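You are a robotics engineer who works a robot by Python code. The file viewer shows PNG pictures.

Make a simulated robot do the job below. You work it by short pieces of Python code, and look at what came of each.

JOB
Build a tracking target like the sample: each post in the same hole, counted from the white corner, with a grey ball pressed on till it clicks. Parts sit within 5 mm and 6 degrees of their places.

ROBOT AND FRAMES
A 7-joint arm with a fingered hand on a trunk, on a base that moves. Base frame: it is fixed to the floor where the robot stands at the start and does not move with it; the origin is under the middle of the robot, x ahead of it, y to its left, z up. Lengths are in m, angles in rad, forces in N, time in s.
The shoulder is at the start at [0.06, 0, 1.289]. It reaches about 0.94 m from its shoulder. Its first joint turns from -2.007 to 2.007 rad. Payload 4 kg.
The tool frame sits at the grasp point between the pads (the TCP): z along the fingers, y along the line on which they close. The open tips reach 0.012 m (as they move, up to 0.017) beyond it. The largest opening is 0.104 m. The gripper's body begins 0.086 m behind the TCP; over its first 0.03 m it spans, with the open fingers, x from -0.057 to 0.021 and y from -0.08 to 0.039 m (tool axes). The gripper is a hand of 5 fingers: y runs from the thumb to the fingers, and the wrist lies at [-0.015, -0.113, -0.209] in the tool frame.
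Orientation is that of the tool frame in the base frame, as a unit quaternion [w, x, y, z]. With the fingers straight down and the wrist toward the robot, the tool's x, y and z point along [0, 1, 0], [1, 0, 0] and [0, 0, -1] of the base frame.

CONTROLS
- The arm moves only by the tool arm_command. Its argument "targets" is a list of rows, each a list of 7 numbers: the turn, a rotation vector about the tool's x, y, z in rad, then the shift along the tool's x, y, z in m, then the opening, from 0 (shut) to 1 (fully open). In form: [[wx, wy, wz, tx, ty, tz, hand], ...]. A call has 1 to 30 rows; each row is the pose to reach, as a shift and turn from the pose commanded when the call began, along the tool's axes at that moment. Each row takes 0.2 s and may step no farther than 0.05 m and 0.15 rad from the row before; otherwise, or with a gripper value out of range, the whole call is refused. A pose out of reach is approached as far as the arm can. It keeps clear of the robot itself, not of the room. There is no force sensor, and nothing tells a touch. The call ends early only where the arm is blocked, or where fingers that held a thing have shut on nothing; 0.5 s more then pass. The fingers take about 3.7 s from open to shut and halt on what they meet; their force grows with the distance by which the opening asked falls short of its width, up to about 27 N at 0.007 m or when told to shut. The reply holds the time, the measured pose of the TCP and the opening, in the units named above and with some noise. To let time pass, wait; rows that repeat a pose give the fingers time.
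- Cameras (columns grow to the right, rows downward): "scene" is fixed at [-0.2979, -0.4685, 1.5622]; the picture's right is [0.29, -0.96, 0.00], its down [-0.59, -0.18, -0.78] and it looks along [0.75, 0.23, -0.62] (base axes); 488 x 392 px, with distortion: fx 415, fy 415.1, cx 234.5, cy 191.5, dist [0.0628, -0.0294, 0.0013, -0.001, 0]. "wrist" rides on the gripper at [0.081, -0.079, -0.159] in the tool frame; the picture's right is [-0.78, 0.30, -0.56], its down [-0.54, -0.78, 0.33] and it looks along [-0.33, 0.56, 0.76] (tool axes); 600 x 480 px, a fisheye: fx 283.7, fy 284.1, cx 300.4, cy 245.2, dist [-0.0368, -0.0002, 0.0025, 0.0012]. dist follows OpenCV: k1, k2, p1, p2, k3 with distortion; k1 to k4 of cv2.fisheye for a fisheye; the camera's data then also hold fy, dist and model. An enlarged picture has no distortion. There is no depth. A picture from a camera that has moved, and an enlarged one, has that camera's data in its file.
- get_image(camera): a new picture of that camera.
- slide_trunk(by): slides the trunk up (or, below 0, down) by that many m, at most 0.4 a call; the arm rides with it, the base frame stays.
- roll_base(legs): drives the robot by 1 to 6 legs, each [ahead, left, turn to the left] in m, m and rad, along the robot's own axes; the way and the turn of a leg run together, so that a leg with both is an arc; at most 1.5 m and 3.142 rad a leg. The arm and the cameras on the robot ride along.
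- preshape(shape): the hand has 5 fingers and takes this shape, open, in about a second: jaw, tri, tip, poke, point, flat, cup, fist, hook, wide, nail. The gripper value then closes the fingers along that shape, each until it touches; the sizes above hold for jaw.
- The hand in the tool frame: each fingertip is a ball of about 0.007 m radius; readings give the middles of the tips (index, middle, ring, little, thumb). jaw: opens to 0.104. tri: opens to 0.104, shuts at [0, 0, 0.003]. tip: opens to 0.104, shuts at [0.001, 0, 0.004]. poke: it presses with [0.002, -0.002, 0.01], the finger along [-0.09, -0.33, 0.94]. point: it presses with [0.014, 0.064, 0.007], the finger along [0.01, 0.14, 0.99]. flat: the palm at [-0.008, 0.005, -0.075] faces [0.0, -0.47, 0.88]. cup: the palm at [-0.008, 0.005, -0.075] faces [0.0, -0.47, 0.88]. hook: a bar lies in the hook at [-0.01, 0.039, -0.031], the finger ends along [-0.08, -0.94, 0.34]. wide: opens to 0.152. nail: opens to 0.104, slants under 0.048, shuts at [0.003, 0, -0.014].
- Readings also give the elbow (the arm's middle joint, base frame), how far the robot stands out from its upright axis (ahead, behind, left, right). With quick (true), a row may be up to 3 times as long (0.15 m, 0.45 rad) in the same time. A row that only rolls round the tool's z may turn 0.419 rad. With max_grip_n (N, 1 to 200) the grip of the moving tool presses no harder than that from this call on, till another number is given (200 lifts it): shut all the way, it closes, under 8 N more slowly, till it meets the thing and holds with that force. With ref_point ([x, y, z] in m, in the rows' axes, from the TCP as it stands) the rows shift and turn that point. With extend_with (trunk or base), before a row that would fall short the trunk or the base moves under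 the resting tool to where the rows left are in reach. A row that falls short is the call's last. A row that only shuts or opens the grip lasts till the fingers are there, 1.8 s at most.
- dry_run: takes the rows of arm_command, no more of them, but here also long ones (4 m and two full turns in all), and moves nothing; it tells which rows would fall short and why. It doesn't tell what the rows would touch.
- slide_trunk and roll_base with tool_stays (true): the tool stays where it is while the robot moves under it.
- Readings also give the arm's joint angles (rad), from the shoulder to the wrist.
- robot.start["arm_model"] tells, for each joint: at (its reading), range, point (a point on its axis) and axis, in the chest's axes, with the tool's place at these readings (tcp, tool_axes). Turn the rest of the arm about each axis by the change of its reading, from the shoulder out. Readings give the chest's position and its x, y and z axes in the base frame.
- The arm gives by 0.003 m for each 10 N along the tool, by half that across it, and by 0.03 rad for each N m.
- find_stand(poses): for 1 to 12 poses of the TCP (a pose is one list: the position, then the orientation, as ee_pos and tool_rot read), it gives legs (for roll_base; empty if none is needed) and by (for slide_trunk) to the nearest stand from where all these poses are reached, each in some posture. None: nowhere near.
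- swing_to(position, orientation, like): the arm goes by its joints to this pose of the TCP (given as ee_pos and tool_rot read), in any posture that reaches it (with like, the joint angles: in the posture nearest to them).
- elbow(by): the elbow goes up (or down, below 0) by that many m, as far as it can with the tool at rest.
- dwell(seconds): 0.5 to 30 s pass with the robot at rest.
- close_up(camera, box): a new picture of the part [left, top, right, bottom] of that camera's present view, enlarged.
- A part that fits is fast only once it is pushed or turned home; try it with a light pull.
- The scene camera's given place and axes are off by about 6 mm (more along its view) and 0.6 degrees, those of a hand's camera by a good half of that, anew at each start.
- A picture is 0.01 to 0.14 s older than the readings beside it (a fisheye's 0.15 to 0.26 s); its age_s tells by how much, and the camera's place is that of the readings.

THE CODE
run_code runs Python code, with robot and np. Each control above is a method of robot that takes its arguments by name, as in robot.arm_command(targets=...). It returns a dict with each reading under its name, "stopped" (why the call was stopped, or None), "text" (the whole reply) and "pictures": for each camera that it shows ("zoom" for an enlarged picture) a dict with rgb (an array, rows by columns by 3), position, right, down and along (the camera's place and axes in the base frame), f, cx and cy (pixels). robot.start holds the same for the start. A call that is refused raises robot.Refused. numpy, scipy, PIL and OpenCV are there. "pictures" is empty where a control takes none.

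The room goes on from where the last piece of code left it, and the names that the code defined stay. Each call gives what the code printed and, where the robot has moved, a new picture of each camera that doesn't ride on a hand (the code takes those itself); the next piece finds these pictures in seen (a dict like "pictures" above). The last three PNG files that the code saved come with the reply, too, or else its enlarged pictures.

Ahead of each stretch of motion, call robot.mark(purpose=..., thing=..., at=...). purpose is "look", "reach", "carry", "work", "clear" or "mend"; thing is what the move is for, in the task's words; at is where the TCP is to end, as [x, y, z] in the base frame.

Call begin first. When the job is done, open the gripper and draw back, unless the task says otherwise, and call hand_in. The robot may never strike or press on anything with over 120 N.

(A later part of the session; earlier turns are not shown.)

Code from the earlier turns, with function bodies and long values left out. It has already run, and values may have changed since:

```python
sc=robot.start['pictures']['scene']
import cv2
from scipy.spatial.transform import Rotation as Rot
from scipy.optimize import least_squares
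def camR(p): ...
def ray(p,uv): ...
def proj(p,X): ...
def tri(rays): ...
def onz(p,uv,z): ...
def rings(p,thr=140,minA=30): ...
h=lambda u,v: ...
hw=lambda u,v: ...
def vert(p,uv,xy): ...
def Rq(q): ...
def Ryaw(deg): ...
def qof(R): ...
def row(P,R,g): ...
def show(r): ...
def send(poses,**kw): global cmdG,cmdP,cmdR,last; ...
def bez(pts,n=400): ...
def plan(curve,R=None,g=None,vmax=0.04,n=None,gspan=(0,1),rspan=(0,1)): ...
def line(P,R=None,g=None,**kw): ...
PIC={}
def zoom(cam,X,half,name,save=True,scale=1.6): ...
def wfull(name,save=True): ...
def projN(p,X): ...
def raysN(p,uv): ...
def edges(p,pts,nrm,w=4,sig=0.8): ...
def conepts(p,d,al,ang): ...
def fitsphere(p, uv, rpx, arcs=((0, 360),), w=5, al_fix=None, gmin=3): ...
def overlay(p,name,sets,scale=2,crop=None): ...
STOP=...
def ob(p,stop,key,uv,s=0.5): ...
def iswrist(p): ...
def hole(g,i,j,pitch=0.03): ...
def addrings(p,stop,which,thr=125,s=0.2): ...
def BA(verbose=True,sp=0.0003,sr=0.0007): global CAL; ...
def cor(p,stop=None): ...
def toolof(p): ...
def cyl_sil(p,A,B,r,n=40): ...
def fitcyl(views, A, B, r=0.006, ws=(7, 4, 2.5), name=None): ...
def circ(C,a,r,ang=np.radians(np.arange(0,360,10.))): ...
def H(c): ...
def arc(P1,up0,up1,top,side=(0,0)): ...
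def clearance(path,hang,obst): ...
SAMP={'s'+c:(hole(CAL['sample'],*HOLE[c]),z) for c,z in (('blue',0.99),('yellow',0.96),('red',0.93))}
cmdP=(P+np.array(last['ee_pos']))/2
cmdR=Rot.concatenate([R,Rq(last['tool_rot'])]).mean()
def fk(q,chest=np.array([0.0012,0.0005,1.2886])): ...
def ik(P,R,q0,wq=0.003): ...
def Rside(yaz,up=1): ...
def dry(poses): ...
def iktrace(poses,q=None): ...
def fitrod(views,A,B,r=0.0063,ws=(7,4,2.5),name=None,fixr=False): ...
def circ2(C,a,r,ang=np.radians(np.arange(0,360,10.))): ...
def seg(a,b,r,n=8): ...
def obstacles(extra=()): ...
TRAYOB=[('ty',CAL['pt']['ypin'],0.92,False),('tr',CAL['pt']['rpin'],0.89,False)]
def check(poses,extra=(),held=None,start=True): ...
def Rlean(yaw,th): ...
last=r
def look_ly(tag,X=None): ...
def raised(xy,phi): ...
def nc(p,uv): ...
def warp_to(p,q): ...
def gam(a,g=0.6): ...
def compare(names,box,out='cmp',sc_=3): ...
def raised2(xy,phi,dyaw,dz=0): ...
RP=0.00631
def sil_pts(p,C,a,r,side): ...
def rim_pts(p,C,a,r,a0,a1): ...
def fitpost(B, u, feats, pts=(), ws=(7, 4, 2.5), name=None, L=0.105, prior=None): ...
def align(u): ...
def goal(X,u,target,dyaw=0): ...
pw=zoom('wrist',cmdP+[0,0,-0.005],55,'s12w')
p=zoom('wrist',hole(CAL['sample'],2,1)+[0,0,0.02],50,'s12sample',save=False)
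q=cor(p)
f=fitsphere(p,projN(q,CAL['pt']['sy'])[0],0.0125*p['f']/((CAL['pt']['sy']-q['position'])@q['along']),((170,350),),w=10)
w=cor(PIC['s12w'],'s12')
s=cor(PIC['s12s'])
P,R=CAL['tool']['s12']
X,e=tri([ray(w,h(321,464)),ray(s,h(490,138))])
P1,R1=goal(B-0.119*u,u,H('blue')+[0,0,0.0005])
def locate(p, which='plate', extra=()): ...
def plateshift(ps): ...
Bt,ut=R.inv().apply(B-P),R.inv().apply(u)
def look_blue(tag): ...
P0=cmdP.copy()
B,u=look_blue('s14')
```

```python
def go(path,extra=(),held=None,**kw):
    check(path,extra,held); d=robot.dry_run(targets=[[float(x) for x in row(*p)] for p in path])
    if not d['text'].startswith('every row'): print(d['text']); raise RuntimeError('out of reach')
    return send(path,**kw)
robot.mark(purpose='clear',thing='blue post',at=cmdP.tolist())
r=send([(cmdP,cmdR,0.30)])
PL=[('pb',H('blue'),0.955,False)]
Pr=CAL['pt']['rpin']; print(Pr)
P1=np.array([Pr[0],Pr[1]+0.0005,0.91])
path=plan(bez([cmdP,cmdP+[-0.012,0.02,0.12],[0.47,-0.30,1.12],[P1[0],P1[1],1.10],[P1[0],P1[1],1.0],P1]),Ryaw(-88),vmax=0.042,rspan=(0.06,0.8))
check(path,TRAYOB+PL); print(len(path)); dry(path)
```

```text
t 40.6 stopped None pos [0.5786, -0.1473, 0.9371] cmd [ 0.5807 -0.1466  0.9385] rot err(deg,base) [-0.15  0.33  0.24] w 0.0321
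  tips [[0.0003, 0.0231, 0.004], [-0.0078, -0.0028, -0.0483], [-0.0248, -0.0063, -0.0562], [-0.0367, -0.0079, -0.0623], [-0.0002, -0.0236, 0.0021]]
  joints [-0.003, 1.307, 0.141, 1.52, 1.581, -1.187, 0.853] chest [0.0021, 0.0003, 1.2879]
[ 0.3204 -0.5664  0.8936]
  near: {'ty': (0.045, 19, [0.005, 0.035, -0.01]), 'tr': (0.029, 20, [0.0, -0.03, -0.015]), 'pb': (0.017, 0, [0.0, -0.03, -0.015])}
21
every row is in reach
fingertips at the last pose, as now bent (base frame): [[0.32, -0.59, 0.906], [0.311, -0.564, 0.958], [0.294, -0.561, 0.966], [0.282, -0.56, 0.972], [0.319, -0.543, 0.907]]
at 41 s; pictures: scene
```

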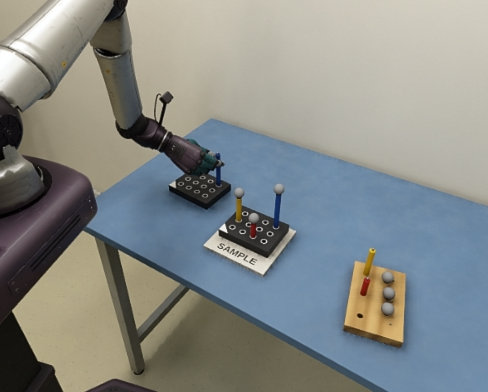

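```python
robot.mark(purpose='reach',thing='red post',at=[P1[0],P1[1],0.88])
r=send(path)
pw=zoom('wrist',[0.325,-0.575,0.88],85,'s15w'); ps=zoom('scene',[0.32,-0.57,0.885],33,'s15s')
P,R=toolof(pw); print(P,P-cmdP)
for n,p in (('s15w',pw),('s15s',ps)):
    q=cor(p); overlay(q,n,[projN(q,P+R.apply(np.array(last['fingertips']))),projN(q,np.array(list(CAL['pt'].values())))])
```

```text
t 46.3 stopped None pos [0.3208, -0.5675, 0.9104] cmd [ 0.3204 -0.5659  0.91  ] rot err(deg,base) [ 0.11  0.23 -0.17] w 0.0324
  tips [[0.0003, 0.0231, 0.004], [-0.0081, -0.0031, -0.0475], [-0.0248, -0.0063, -0.0562], [-0.0367, -0.0079, -0.0623], [0.0005, -0.0235, 0.0024]]
  joints [0.913, 1.216, -0.258, 1.384, 1.625, -0.108, -1.054] chest [0.0007, -0.0019, 1.2875]
[ 0.3203 -0.5677  0.9106] [-0.0001 -0.0019  0.0006]
at 46 s; pictures: scene, s15w.png, s15s.png
```

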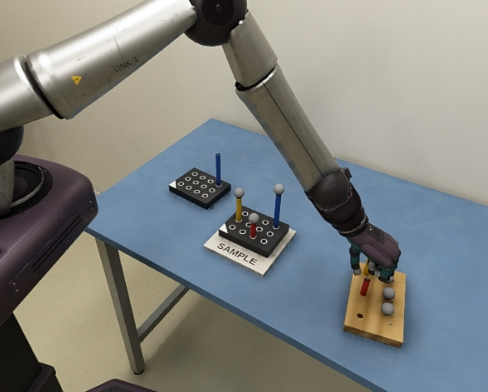

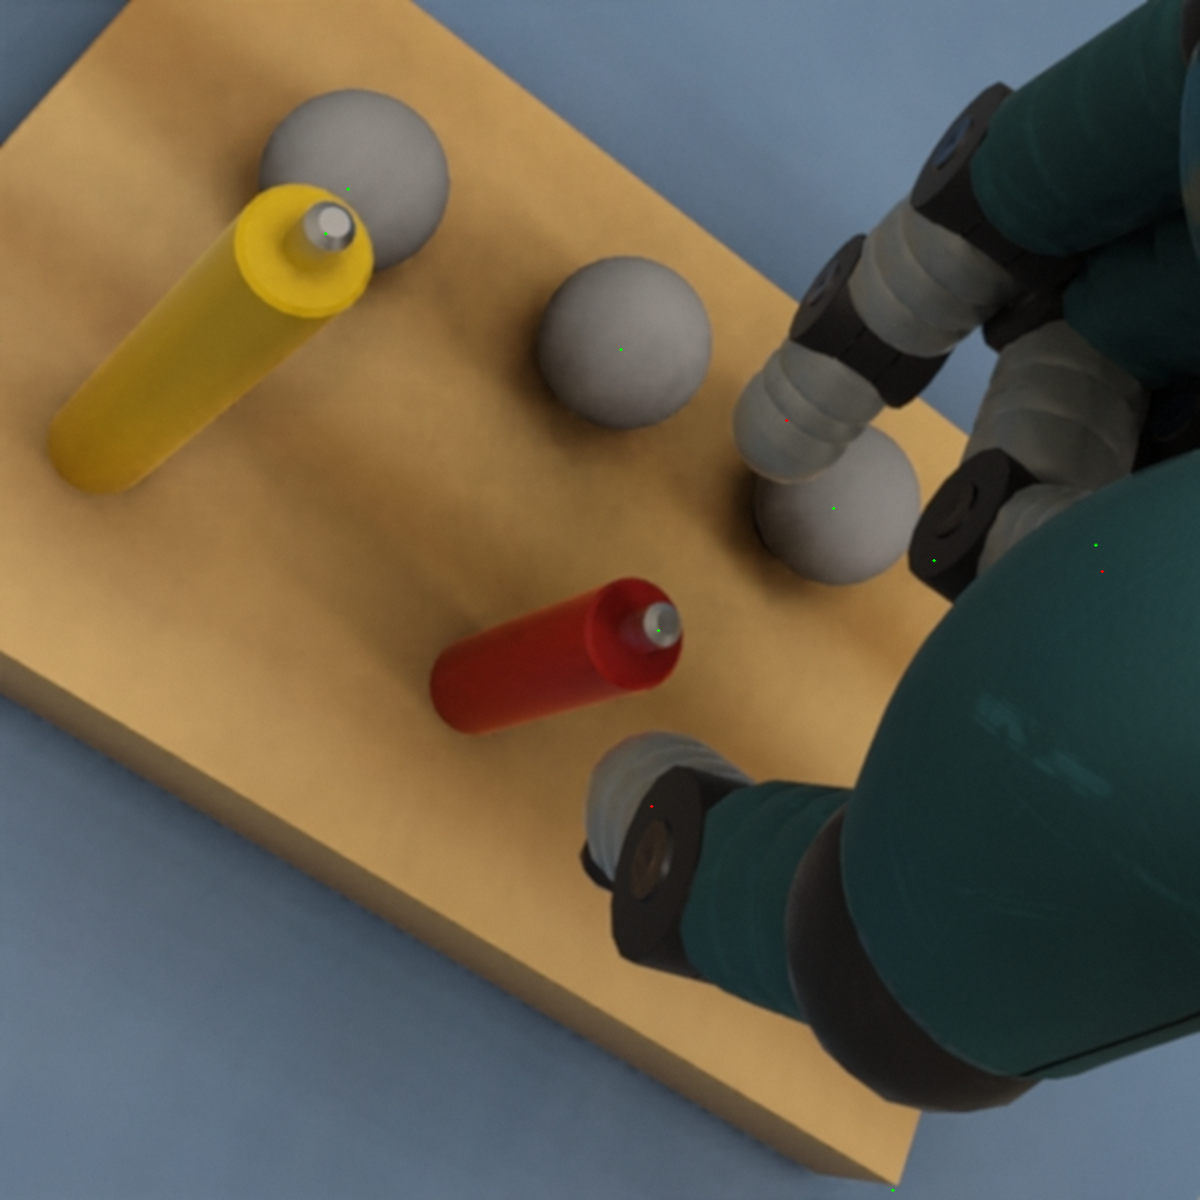

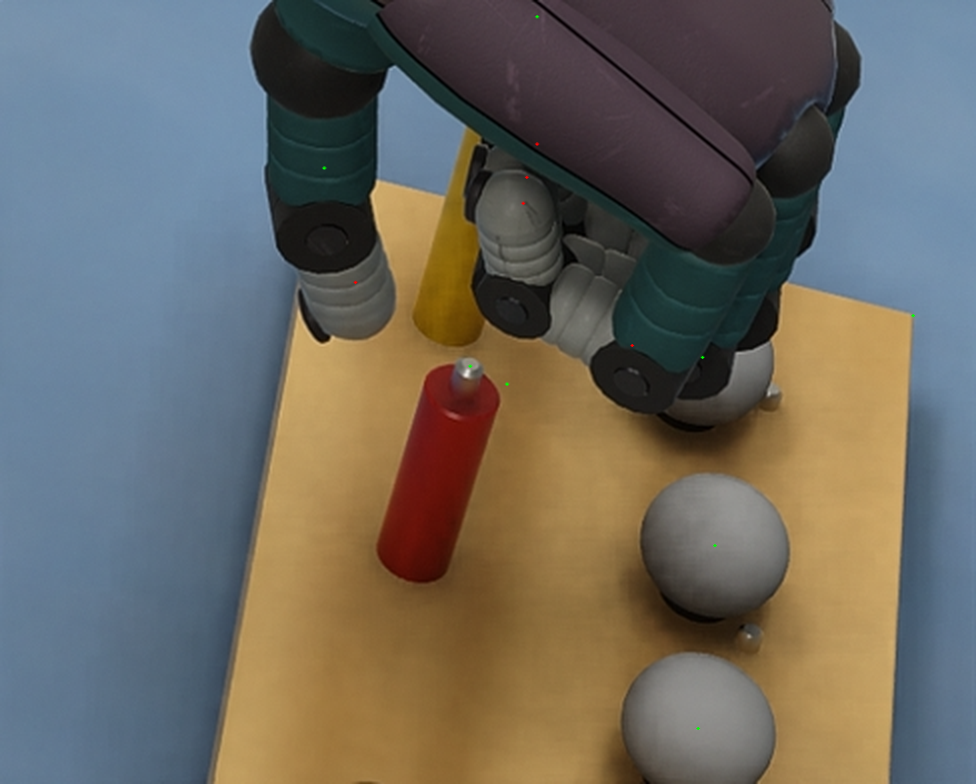

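```python
STOP['s15']=dict(r=last,cam=pw)
for k,uv in dict(ypin=(334,221),rpin=(668,622),c3=(899,1185)).items(): ob(pw,'s15',('pt',k),h(*uv),0.5)
for k,uv,rr,arcs in [('b1',(355,180),46,((200,400),)),('b2',(624,343),43,((170,420),)),('b3',(837,502),41,((300,450),))]:
    f=fitsphere(pw,h(*uv),rr,arcs,al_fix=np.arcsin(0.0125/np.linalg.norm(CAL['pt'][k]-cor(pw)['position']))); print(k,f['uv'],f['res']); ob(pw,'s15',('pt',k),f['uv'],0.4)
tp={}
for i,p,uv,rr,arcs,Rr in [(0,pw,(789,427),27,(40,215),0.0067),(4,pw,(660,805),36,(170,285),0.0074),(4,ps,(353,296),21,(-20,110),0.0074)]:
    dist=np.linalg.norm(P+R.apply(last['fingertips'][i])-cor(p)['position'])
    f=fitsphere(p,h(*uv),rr,(arcs,),w=3,al_fix=np.arcsin(Rr/dist)); print(i,f['uv'],f['res']); tp.setdefault(i,[]).append((p,f['uv']))
    ob(p,'s15',('tip',i),f['uv'],0.0005*p['f']/dist)
BA(False,sp=0.0006,sr=0.0015); P,R=CAL['tool']['s15']; print(P-cmdP,CAL['n']['s15'],CAL['D'],CAL['Gp'])
for k in ('rpin','ypin','b1','b2','b3','c3'): print(k,CAL['pt'][k])
print('pin in tool',R.inv().apply(CAL['pt']['rpin']-P))
X,e=tri([ray(cor(p,'s15'),uv) for p,uv in tp[4]]); print('thumb',R.inv().apply(X-P),e)
o,d=ray(cor(pw,'s15'),tp[0][0][1]); o,d=R.inv().apply(o-P),R.inv().apply(d); print('index',o+d*(0.004-o[2])/d[2])
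```

```text
b1 [177.262   90.2831] 0.08282093365075743
b2 [312.188  170.6859] 0.07782888778235766
b3 [418.5325 250.2871] 0.07410526078209473
0 [394.9694 211.943 ] 0.21941007646316701
4 [328.1881 404.069 ] 0.2864128516309247
4 [175.1465 147.8744] 0.07520667754388013
[-0.0002 -0.0012 -0.0007] [ 0.0001  0.0006 -0.0013 -0.0004  0.0008  0.    ] [ 0.004  -0.0022  0.0057 -0.0018 -0.0014 -0.0029] [ 0.0806 -0.0781 -0.1575]
rpin [ 0.3206 -0.5663  0.8941]
ypin [ 0.3786 -0.5688  0.9243]
b1 [ 0.3712 -0.6124  0.8557]
b2 [ 0.3271 -0.6155  0.8559]
b3 [ 0.2859 -0.6136  0.8558]
c3 [ 0.232  -0.5357  0.8424]
pin in tool [ 0.0004 -0.0007  0.0152]
thumb [-0.0004 -0.0232  0.0032] [np.float64(6.00780803179226e-05), np.float64(6.0078080317705594e-05)]
index [-0.0002  0.0229  0.004 ]
at 46 s; pictures: none, as the robot has not moved
```

```python
P1=np.array([cmdP[0]+0.0001,cmdP[1]+0.0009,0.880])
robot.mark(purpose='reach',thing='red post',at=P1.tolist())
r=send(line(P1,n=4)+[(P1,cmdR,0.0)],max_grip_n=5)
pw=zoom('wrist',cmdP+[0,0,-0.012],55,'s16w'); ps=zoom('scene',cmdP+[0,0,-0.005],30,'s16s')
```

```text
t 49.3 stopped None pos [0.3204, -0.5656, 0.8796] cmd [ 0.3205 -0.565   0.88  ] rot err(deg,base) [ 0.11  0.23 -0.17] w 0.0083
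  tips [[0.0001, 0.0128, 0.004], [-0.0082, -0.0028, -0.0519], [-0.0256, -0.0077, -0.0593], [-0.0362, -0.0074, -0.0658], [0.0007, -0.0099, 0.0028]]
  joints [0.953, 1.279, -0.197, 1.342, 1.391, -0.152, -0.852] chest [0.001, -0.002, 1.2867]
at 49 s; pictures: scene, s16w.png, s16s.png
```

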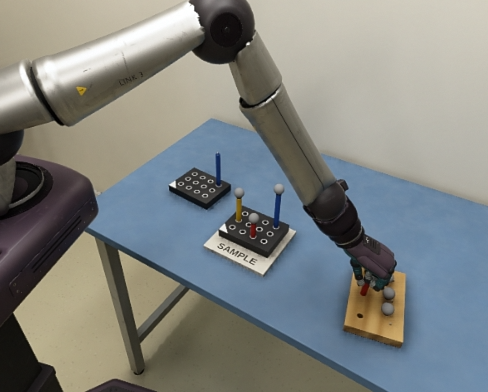

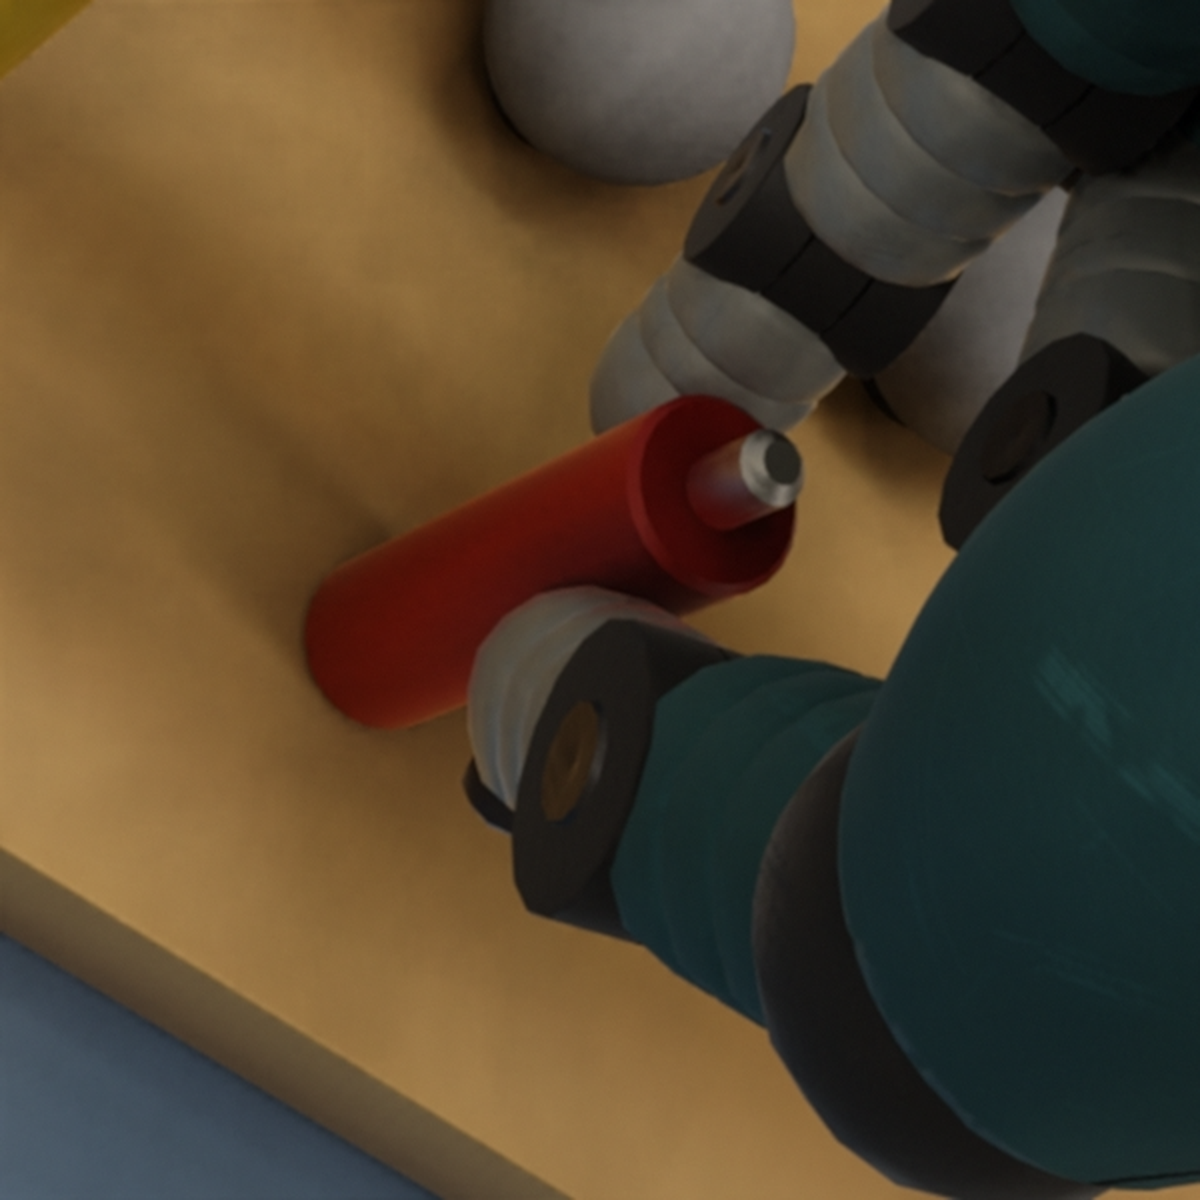

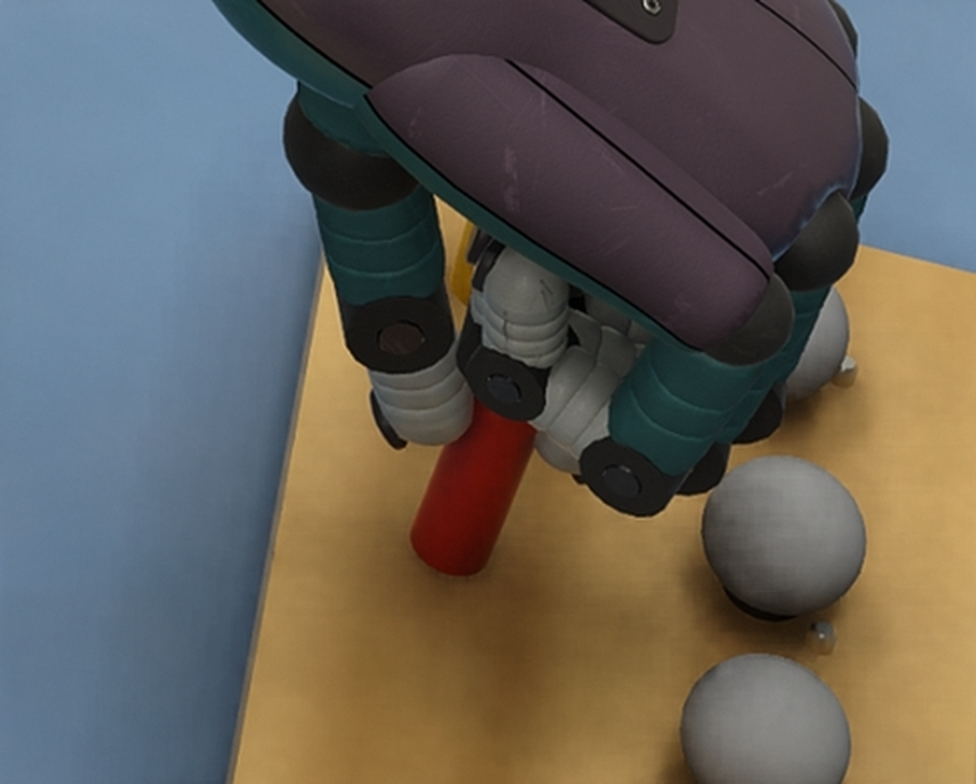

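```python
robot.mark(purpose='carry',thing='red post',at=(H('red')+[0,0,0.038]).tolist())
r=send(line(cmdP+[0,-0.001,0.03],n=6))
pw=zoom('wrist',cmdP+[0,0,-0.015],55,'s17w'); ps=zoom('scene',cmdP+[0,0,-0.02],30,'s17s')
compare(['s16w','s17w'],[100,170,440,400],sc_=2)
```

```text
t 51.0 stopped None pos [0.3202, -0.5656, 0.9096] cmd [ 0.3205 -0.566   0.91  ] rot err(deg,base) [ 0.11  0.23 -0.17] w 0.0083
  tips [[0.0001, 0.0128, 0.004], [-0.0081, -0.0023, -0.0567], [-0.0249, -0.0048, -0.0639], [-0.0369, -0.0062, -0.069], [0.0007, -0.0099, 0.0028]]
  joints [0.974, 1.21, -0.166, 1.377, 1.553, -0.166, -1.052] chest [0.0008, -0.0015, 1.2896]
at 51 s; pictures: scene, s17w.png, s17s.png, cmp.png
```

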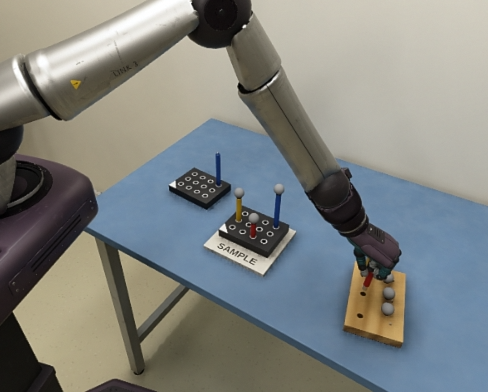

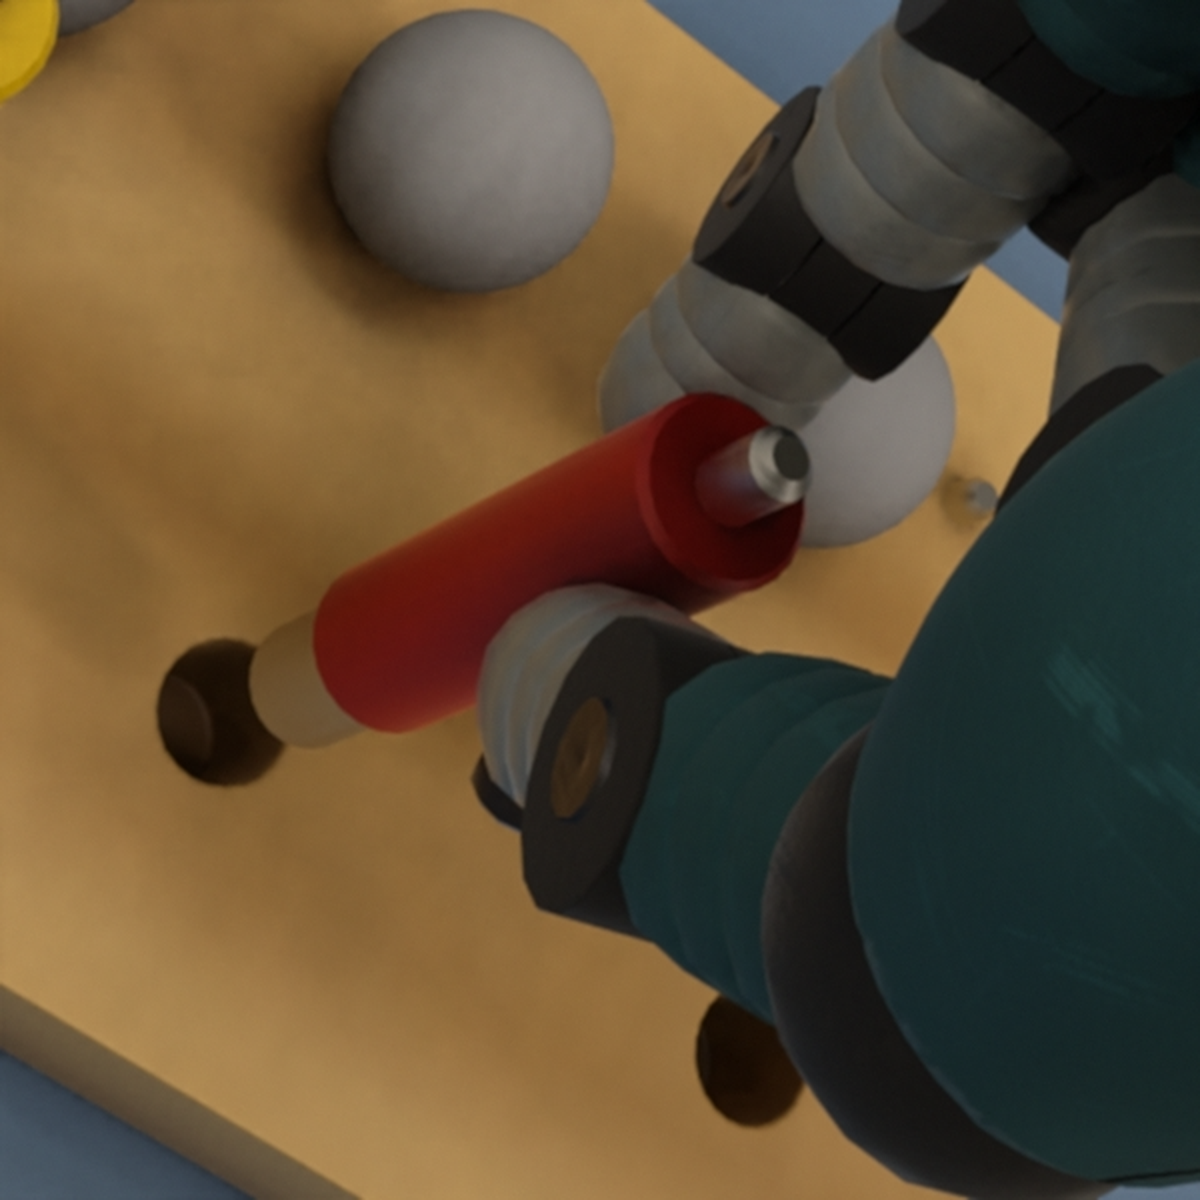

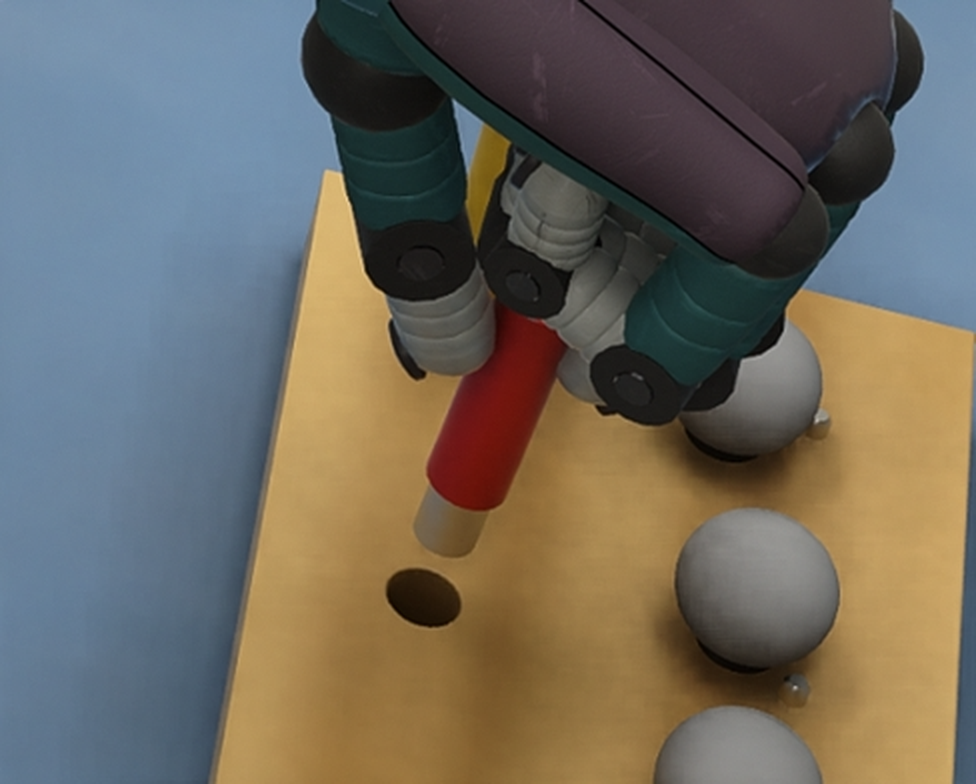

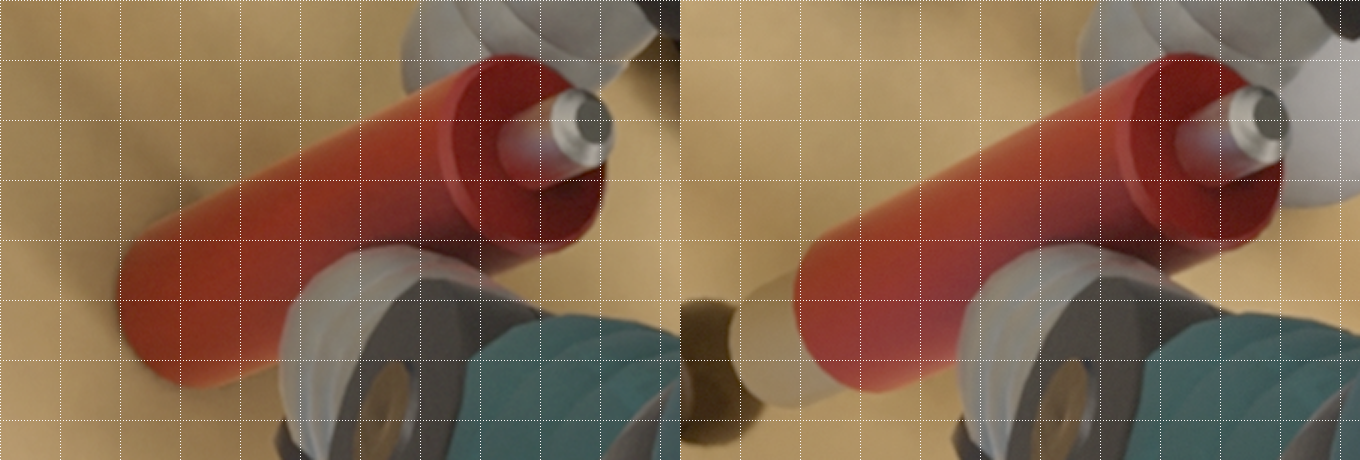

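```python
f=fitsphere(pw,h(471,151),70,((170,420),),al_fix=np.arcsin(0.0125/np.linalg.norm(CAL['pt']['b2']-cor(pw)['position'])))
fix,(P,R)=locate(pw,extra=[(pw,CAL['pt']['b2'],f['uv'],0.5),(pw,CAL['pt']['tpin'],np.array(h(982,496)),1.0)])
w=fix(pw); s=cor(ps)
B,u=fitpost(P+R.apply([0.0003,0.003,-0.0075]),[0,-0.08,1],[(s,'side',1,0.025,0.043),(s,'side',-1,0.025,0.043),(s,'rim',0.045,RP,-70,70),(w,'side',1,0.012,0.043),(w,'side',-1,0.035,0.043),(w,'rim',0.045,RP,-70,70)],[(w,h(791,459),-0.007)],ws=(10,6,4,2.5),name='fp',L=0.045)
Bt,ut=R.inv().apply(B-P),R.inv().apply(u); print(Bt,ut,P-cmdP)
P1,R1=goal(B-0.059*u,u,H('red')+[0,0,0.008])
path=plan(arc(P1,0.03,0.05,1.11,side=(-0.01,0)),R1,vmax=0.036)
clearance(path,0.052,{**SAMP,'y':(CAL['pt']['ypin'],0.925),'b':(H('blue'),0.958)}); check(path,TRAYOB[:1]+PL); dry(path)
```

```text
located by 0 rings [ 0.0006 -0.0001  0.0012  0.0005  0.0011 -0.0001] rms 0.81
top [ 0.3222 -0.5707  0.9168] tilt deg [ 1.37 -4.37] shoulder [ 0.3211 -0.5673  0.872 ] foot [ 0.3207 -0.5662  0.858 ] res 0.09 sd mm/deg [0.16 0.24 0.16] [0.26 0.4 ]
[ 0.0019  0.0032 -0.0078] [ 0.0182  0.0758 -0.997 ] [-0.0004 -0.0017 -0.001 ]
  clear sblue 0.056;  clear syellow 0.074;  clear sred 0.113;  clear y 0.056;  clear b 0.067; rows 28 max step 0.035 zmax 1.09
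  near: {'ty': (0.045, 0, [0.005, 0.035, -0.01]), 'pb': (0.022, 25, [0.008, 0.048, -0.035])}
every row is in reach
fingertips at the last pose, as now bent (base frame): [[0.536, -0.111, 0.902], [0.526, -0.091, 0.962], [0.509, -0.089, 0.968], [0.496, -0.088, 0.973], [0.535, -0.088, 0.901]]
at 51 s; pictures: scene, fp0.png, fp1.png
```

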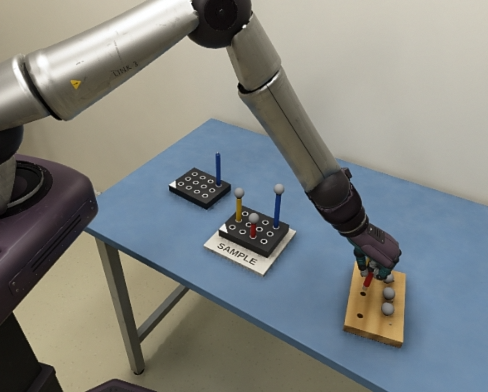

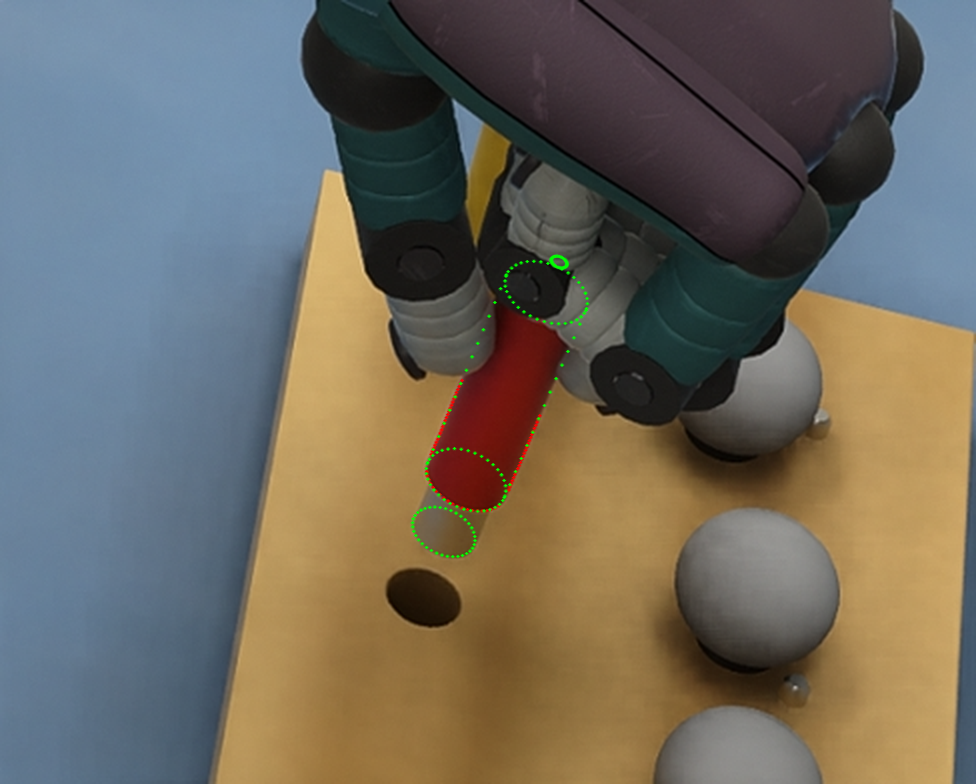

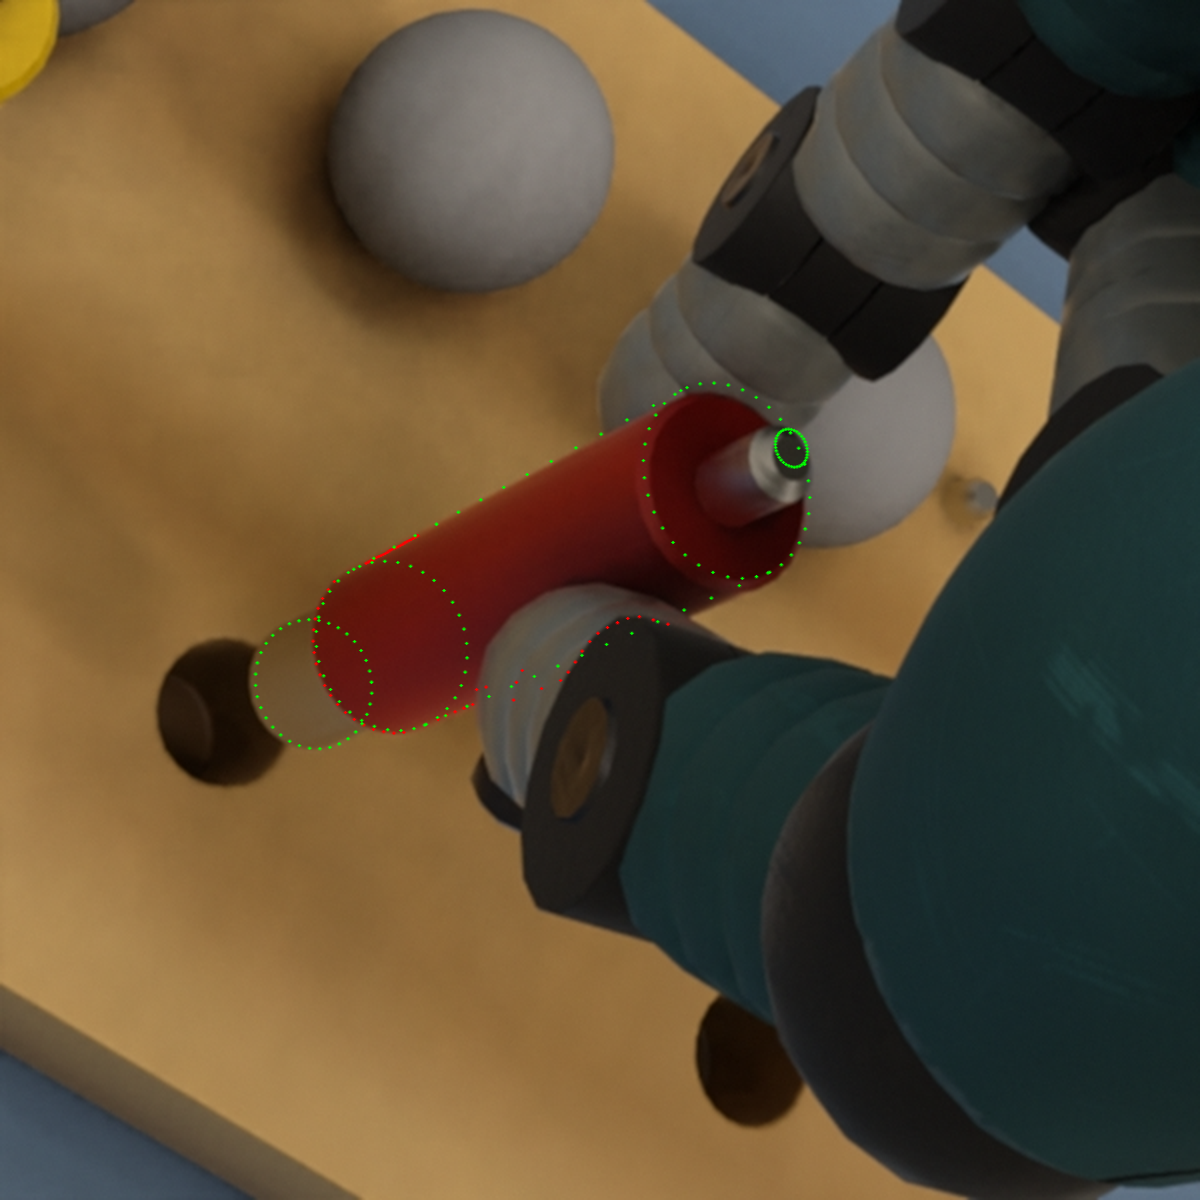

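```python
def feats_top(w,s,L,foot=True):
    F=[(s,'side',1,0.025,L-0.002),(s,'side',-1,0.025,L-0.002),(s,'rim',L,RP,-70,70),(w,'side',-1,0.008,L-0.002),(w,'side',1,0.035,L-0.002),(w,'rim',L,RP,-70,70),(w,'rim',0.0006,RP,215,265),(w,'rim',0.0006,RP,95,145)]
    return F
B,u=fitpost(B,u,feats_top(w,s,0.045),[(w,h(791,459),-0.007)],ws=(6,4,2.5),L=0.045)
Bt,ut=R.inv().apply(B-P),R.inv().apply(u); print(Bt,ut,P-cmdP)
P1,R1=goal(B-0.059*u,u,H('red')+[0,0,0.007])
path=plan(arc(P1,0.03,0.05,1.11,side=(-0.01,0)),R1,vmax=0.036)
robot.mark(purpose='carry',thing='red post',at=(P1-[0,0,0.021]).tolist())
r=go(path,TRAYOB[:1]+PL)
def look_post(tag,c,L,name=True):
    global Bt,ut
    pw=zoom('wrist',cmdP+[0,0,-L/3],55+int((L-0.045)*300),tag+'w',save=False); ps=zoom('scene',H(c)+[0,0,L/2+0.005],30,tag+'s',save=False); p=zoom('wrist',hole(CAL['plate'],1.5,1),85,tag+'plate',save=False)
    fix,(P,R)=locate(p); w=fix(pw); s=cor(ps); plateshift(ps)
    B,u=fitpost(P+R.apply(Bt),R.apply(ut),feats_top(w,s,L),ws=(5,3,2.5,2),name=tag,L=L)
    Bt,ut=R.inv().apply(B-P),R.inv().apply(u)
    print('in tool',Bt,ut,'foot-hole mm',(B-(L+0.014)*u-H(c))*1000,'tool-cmd',P-cmdP)
    return B,u
if not r['stopped']: B,u=look_post('s18','red',0.045)
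```

```text
top [ 0.3219 -0.5703  0.9167] tilt deg [ 0.96 -3.72] shoulder [ 0.3211 -0.5674  0.8718] foot [ 0.3209 -0.5665  0.8579] res 0.071 sd mm/deg [0.1  0.1  0.15] [0.18 0.19]
[ 0.0017  0.0028 -0.0077] [ 0.0113  0.0643 -0.9979] [-0.0004 -0.0017 -0.001 ]
  near: {'ty': (0.045, 0, [0.005, 0.035, -0.01]), 'pb': (0.022, 27, [0.008, 0.048, -0.035])}
t 57.7 stopped None pos [0.5359, -0.0987, 0.9051] cmd [ 0.5368 -0.0973  0.9046] rot err(deg,base) [ 0.19 -0.01  0.3 ] w 0.0082
  tips [[0.0001, 0.0128, 0.004], [-0.0081, -0.0023, -0.0567], [-0.0249, -0.0048, -0.0639], [-0.0369, -0.0062, -0.069], [0.0007, -0.0099, 0.0028]]
  joints [0.082, 1.159, 0.18, 1.606, 1.824, -0.911, -0.478] chest [0.0028, 0.0003, 1.2868]
located by 9 rings [ 0.      0.0003  0.0008 -0.0012  0.0001  0.0008] rms 0.23
plate shift mm [-0.02 -0.01  0.  ] 6
top [ 0.5372 -0.1004  0.9127] tilt deg [-0.89  0.8 ] shoulder [ 0.5379 -0.101   0.8677] foot [ 0.5381 -0.1012  0.8537] res 0.106 sd mm/deg [0.14 0.15 0.16] [0.42 0.33]
in tool [ 0.0012  0.0031 -0.0071] [ 0.0011  0.0471 -0.9989] foot-hole mm [0.0467 0.0241 8.092 ] tool-cmd [-0.0008 -0.0005  0.0008]
at 58 s; pictures: scene, s180.png, s181.png
```

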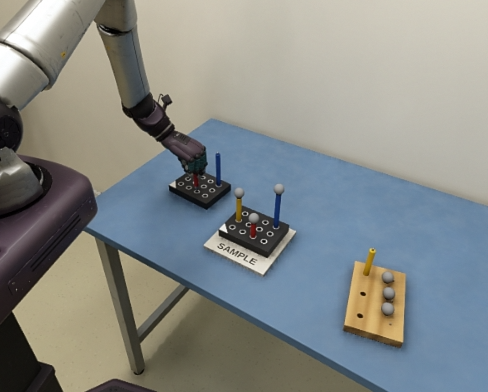

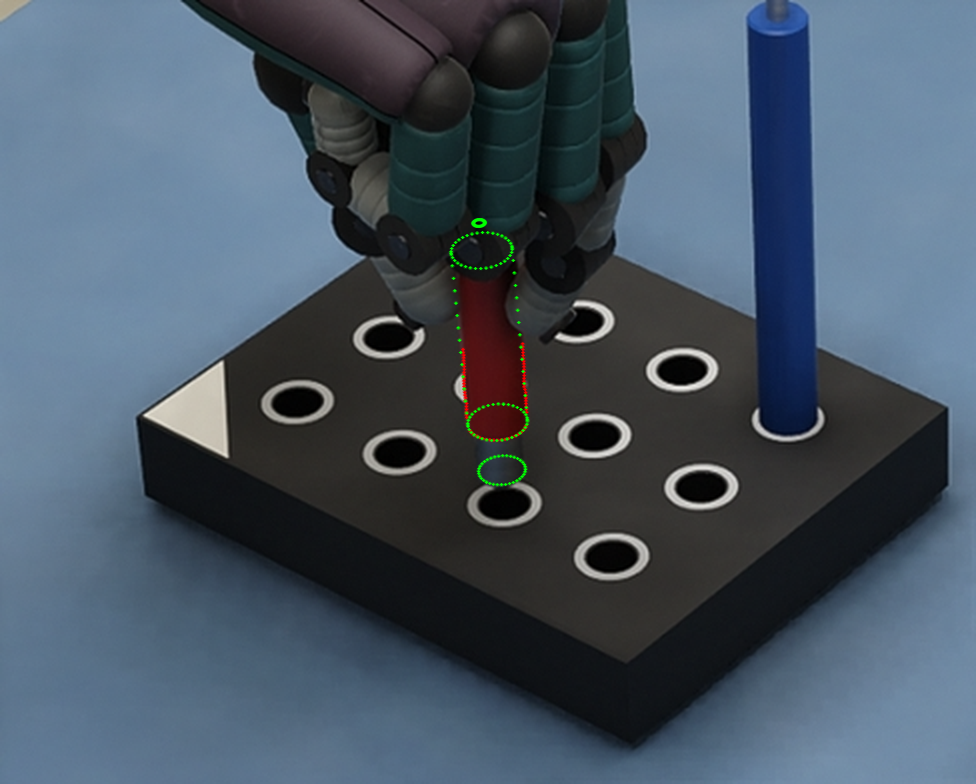

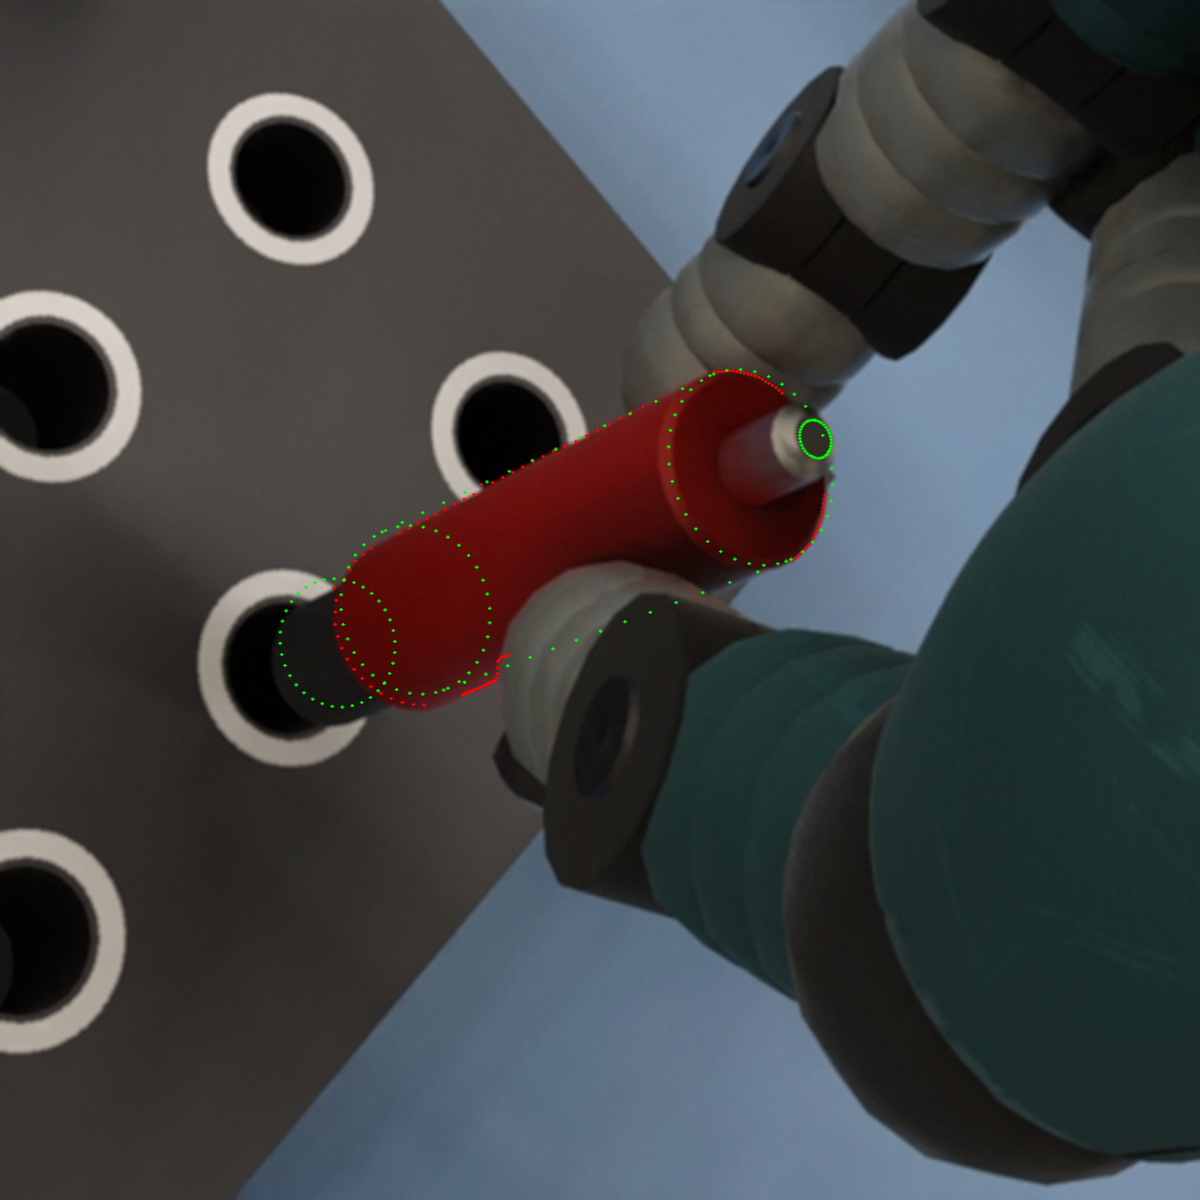

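```python
fix,(P,R)=locate(PIC['s18plate']); w=fix(PIC['s18w']); s=cor(PIC['s18s'])
F=feats_top(w,s,0.045); F[4]=(w,'side',1,0.04,0.044)
F+=[(w,'rim',0.058,0.005,-80,80),(w,'side',1,0.052,0.057,0.005)]
B0,u0=P+R.apply([0.0017,0.0028,-0.0077]),R.apply([0.0113,0.0643,-0.9979]); print('from the last pose in hand',(B0-0.059*u0-H('red'))*1000)
B,u=fitpost(B0,u0,F[3:],[(w,h(812,440),-0.007)],ws=(5,3,2.5,2),L=0.045,prior=B0[2]); print('wrist only',(B-0.059*u-H('red'))*1000)
ps2=zoom('scene',H('red')+[0,0,0.02],16,'s18s2',save=False); s2=cor(ps2); s2['rgb']=gam(s2['rgb'])
overlay(s2,'a',[np.vstack(cyl_sil(s2,B-0.045*u,B,RP,15)+[projN(s2,circ(B-d*u,u,r_)) for d,r_ in ((0.045,RP),(0.058,0.005))]),projN(s2,circ(H('red'),[0,0,1],0.008))])
overlay(w,'b',[np.vstack(cyl_sil(w,B-0.045*u,B,RP,15)+[projN(w,circ(B-d*u,u,r_)) for d,r_ in ((0,RP),(0.045,RP),(0.058,0.005))]),projN(w,circ(H('red'),[0,0,1],0.008))])
B,u=fitpost(B,u,F,[(w,h(812,440),-0.007)],ws=(5,3,2.5,2),L=0.045); print('both',(B-0.059*u-H('red'))*1000)
```

```text
located by 9 rings [ 0.      0.0003  0.0008 -0.0012  0.0001  0.0008] rms 0.23
from the last pose in hand [-0.1461  1.3492  8.6958]
top [ 0.5387 -0.0986  0.9154] tilt deg [-0.22 -0.08] shoulder [ 0.5389 -0.0986  0.8704] foot [ 0.5389 -0.0985  0.8564] res 0.029 sd mm/deg [0.5  0.65 0.97] [0.22 0.33]
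wrist only [ 0.8603  2.7018 10.7927]
top [ 0.5364 -0.1017  0.911 ] tilt deg [-1.15 -1.54] shoulder [ 0.5373 -0.1005  0.866 ] foot [ 0.5376 -0.1001  0.852 ] res 0.128 sd mm/deg [0.11 0.13 0.13] [0.14 0.15]
both [-0.4605  1.117   6.4067]
at 58 s; pictures: a.png, b.png
```

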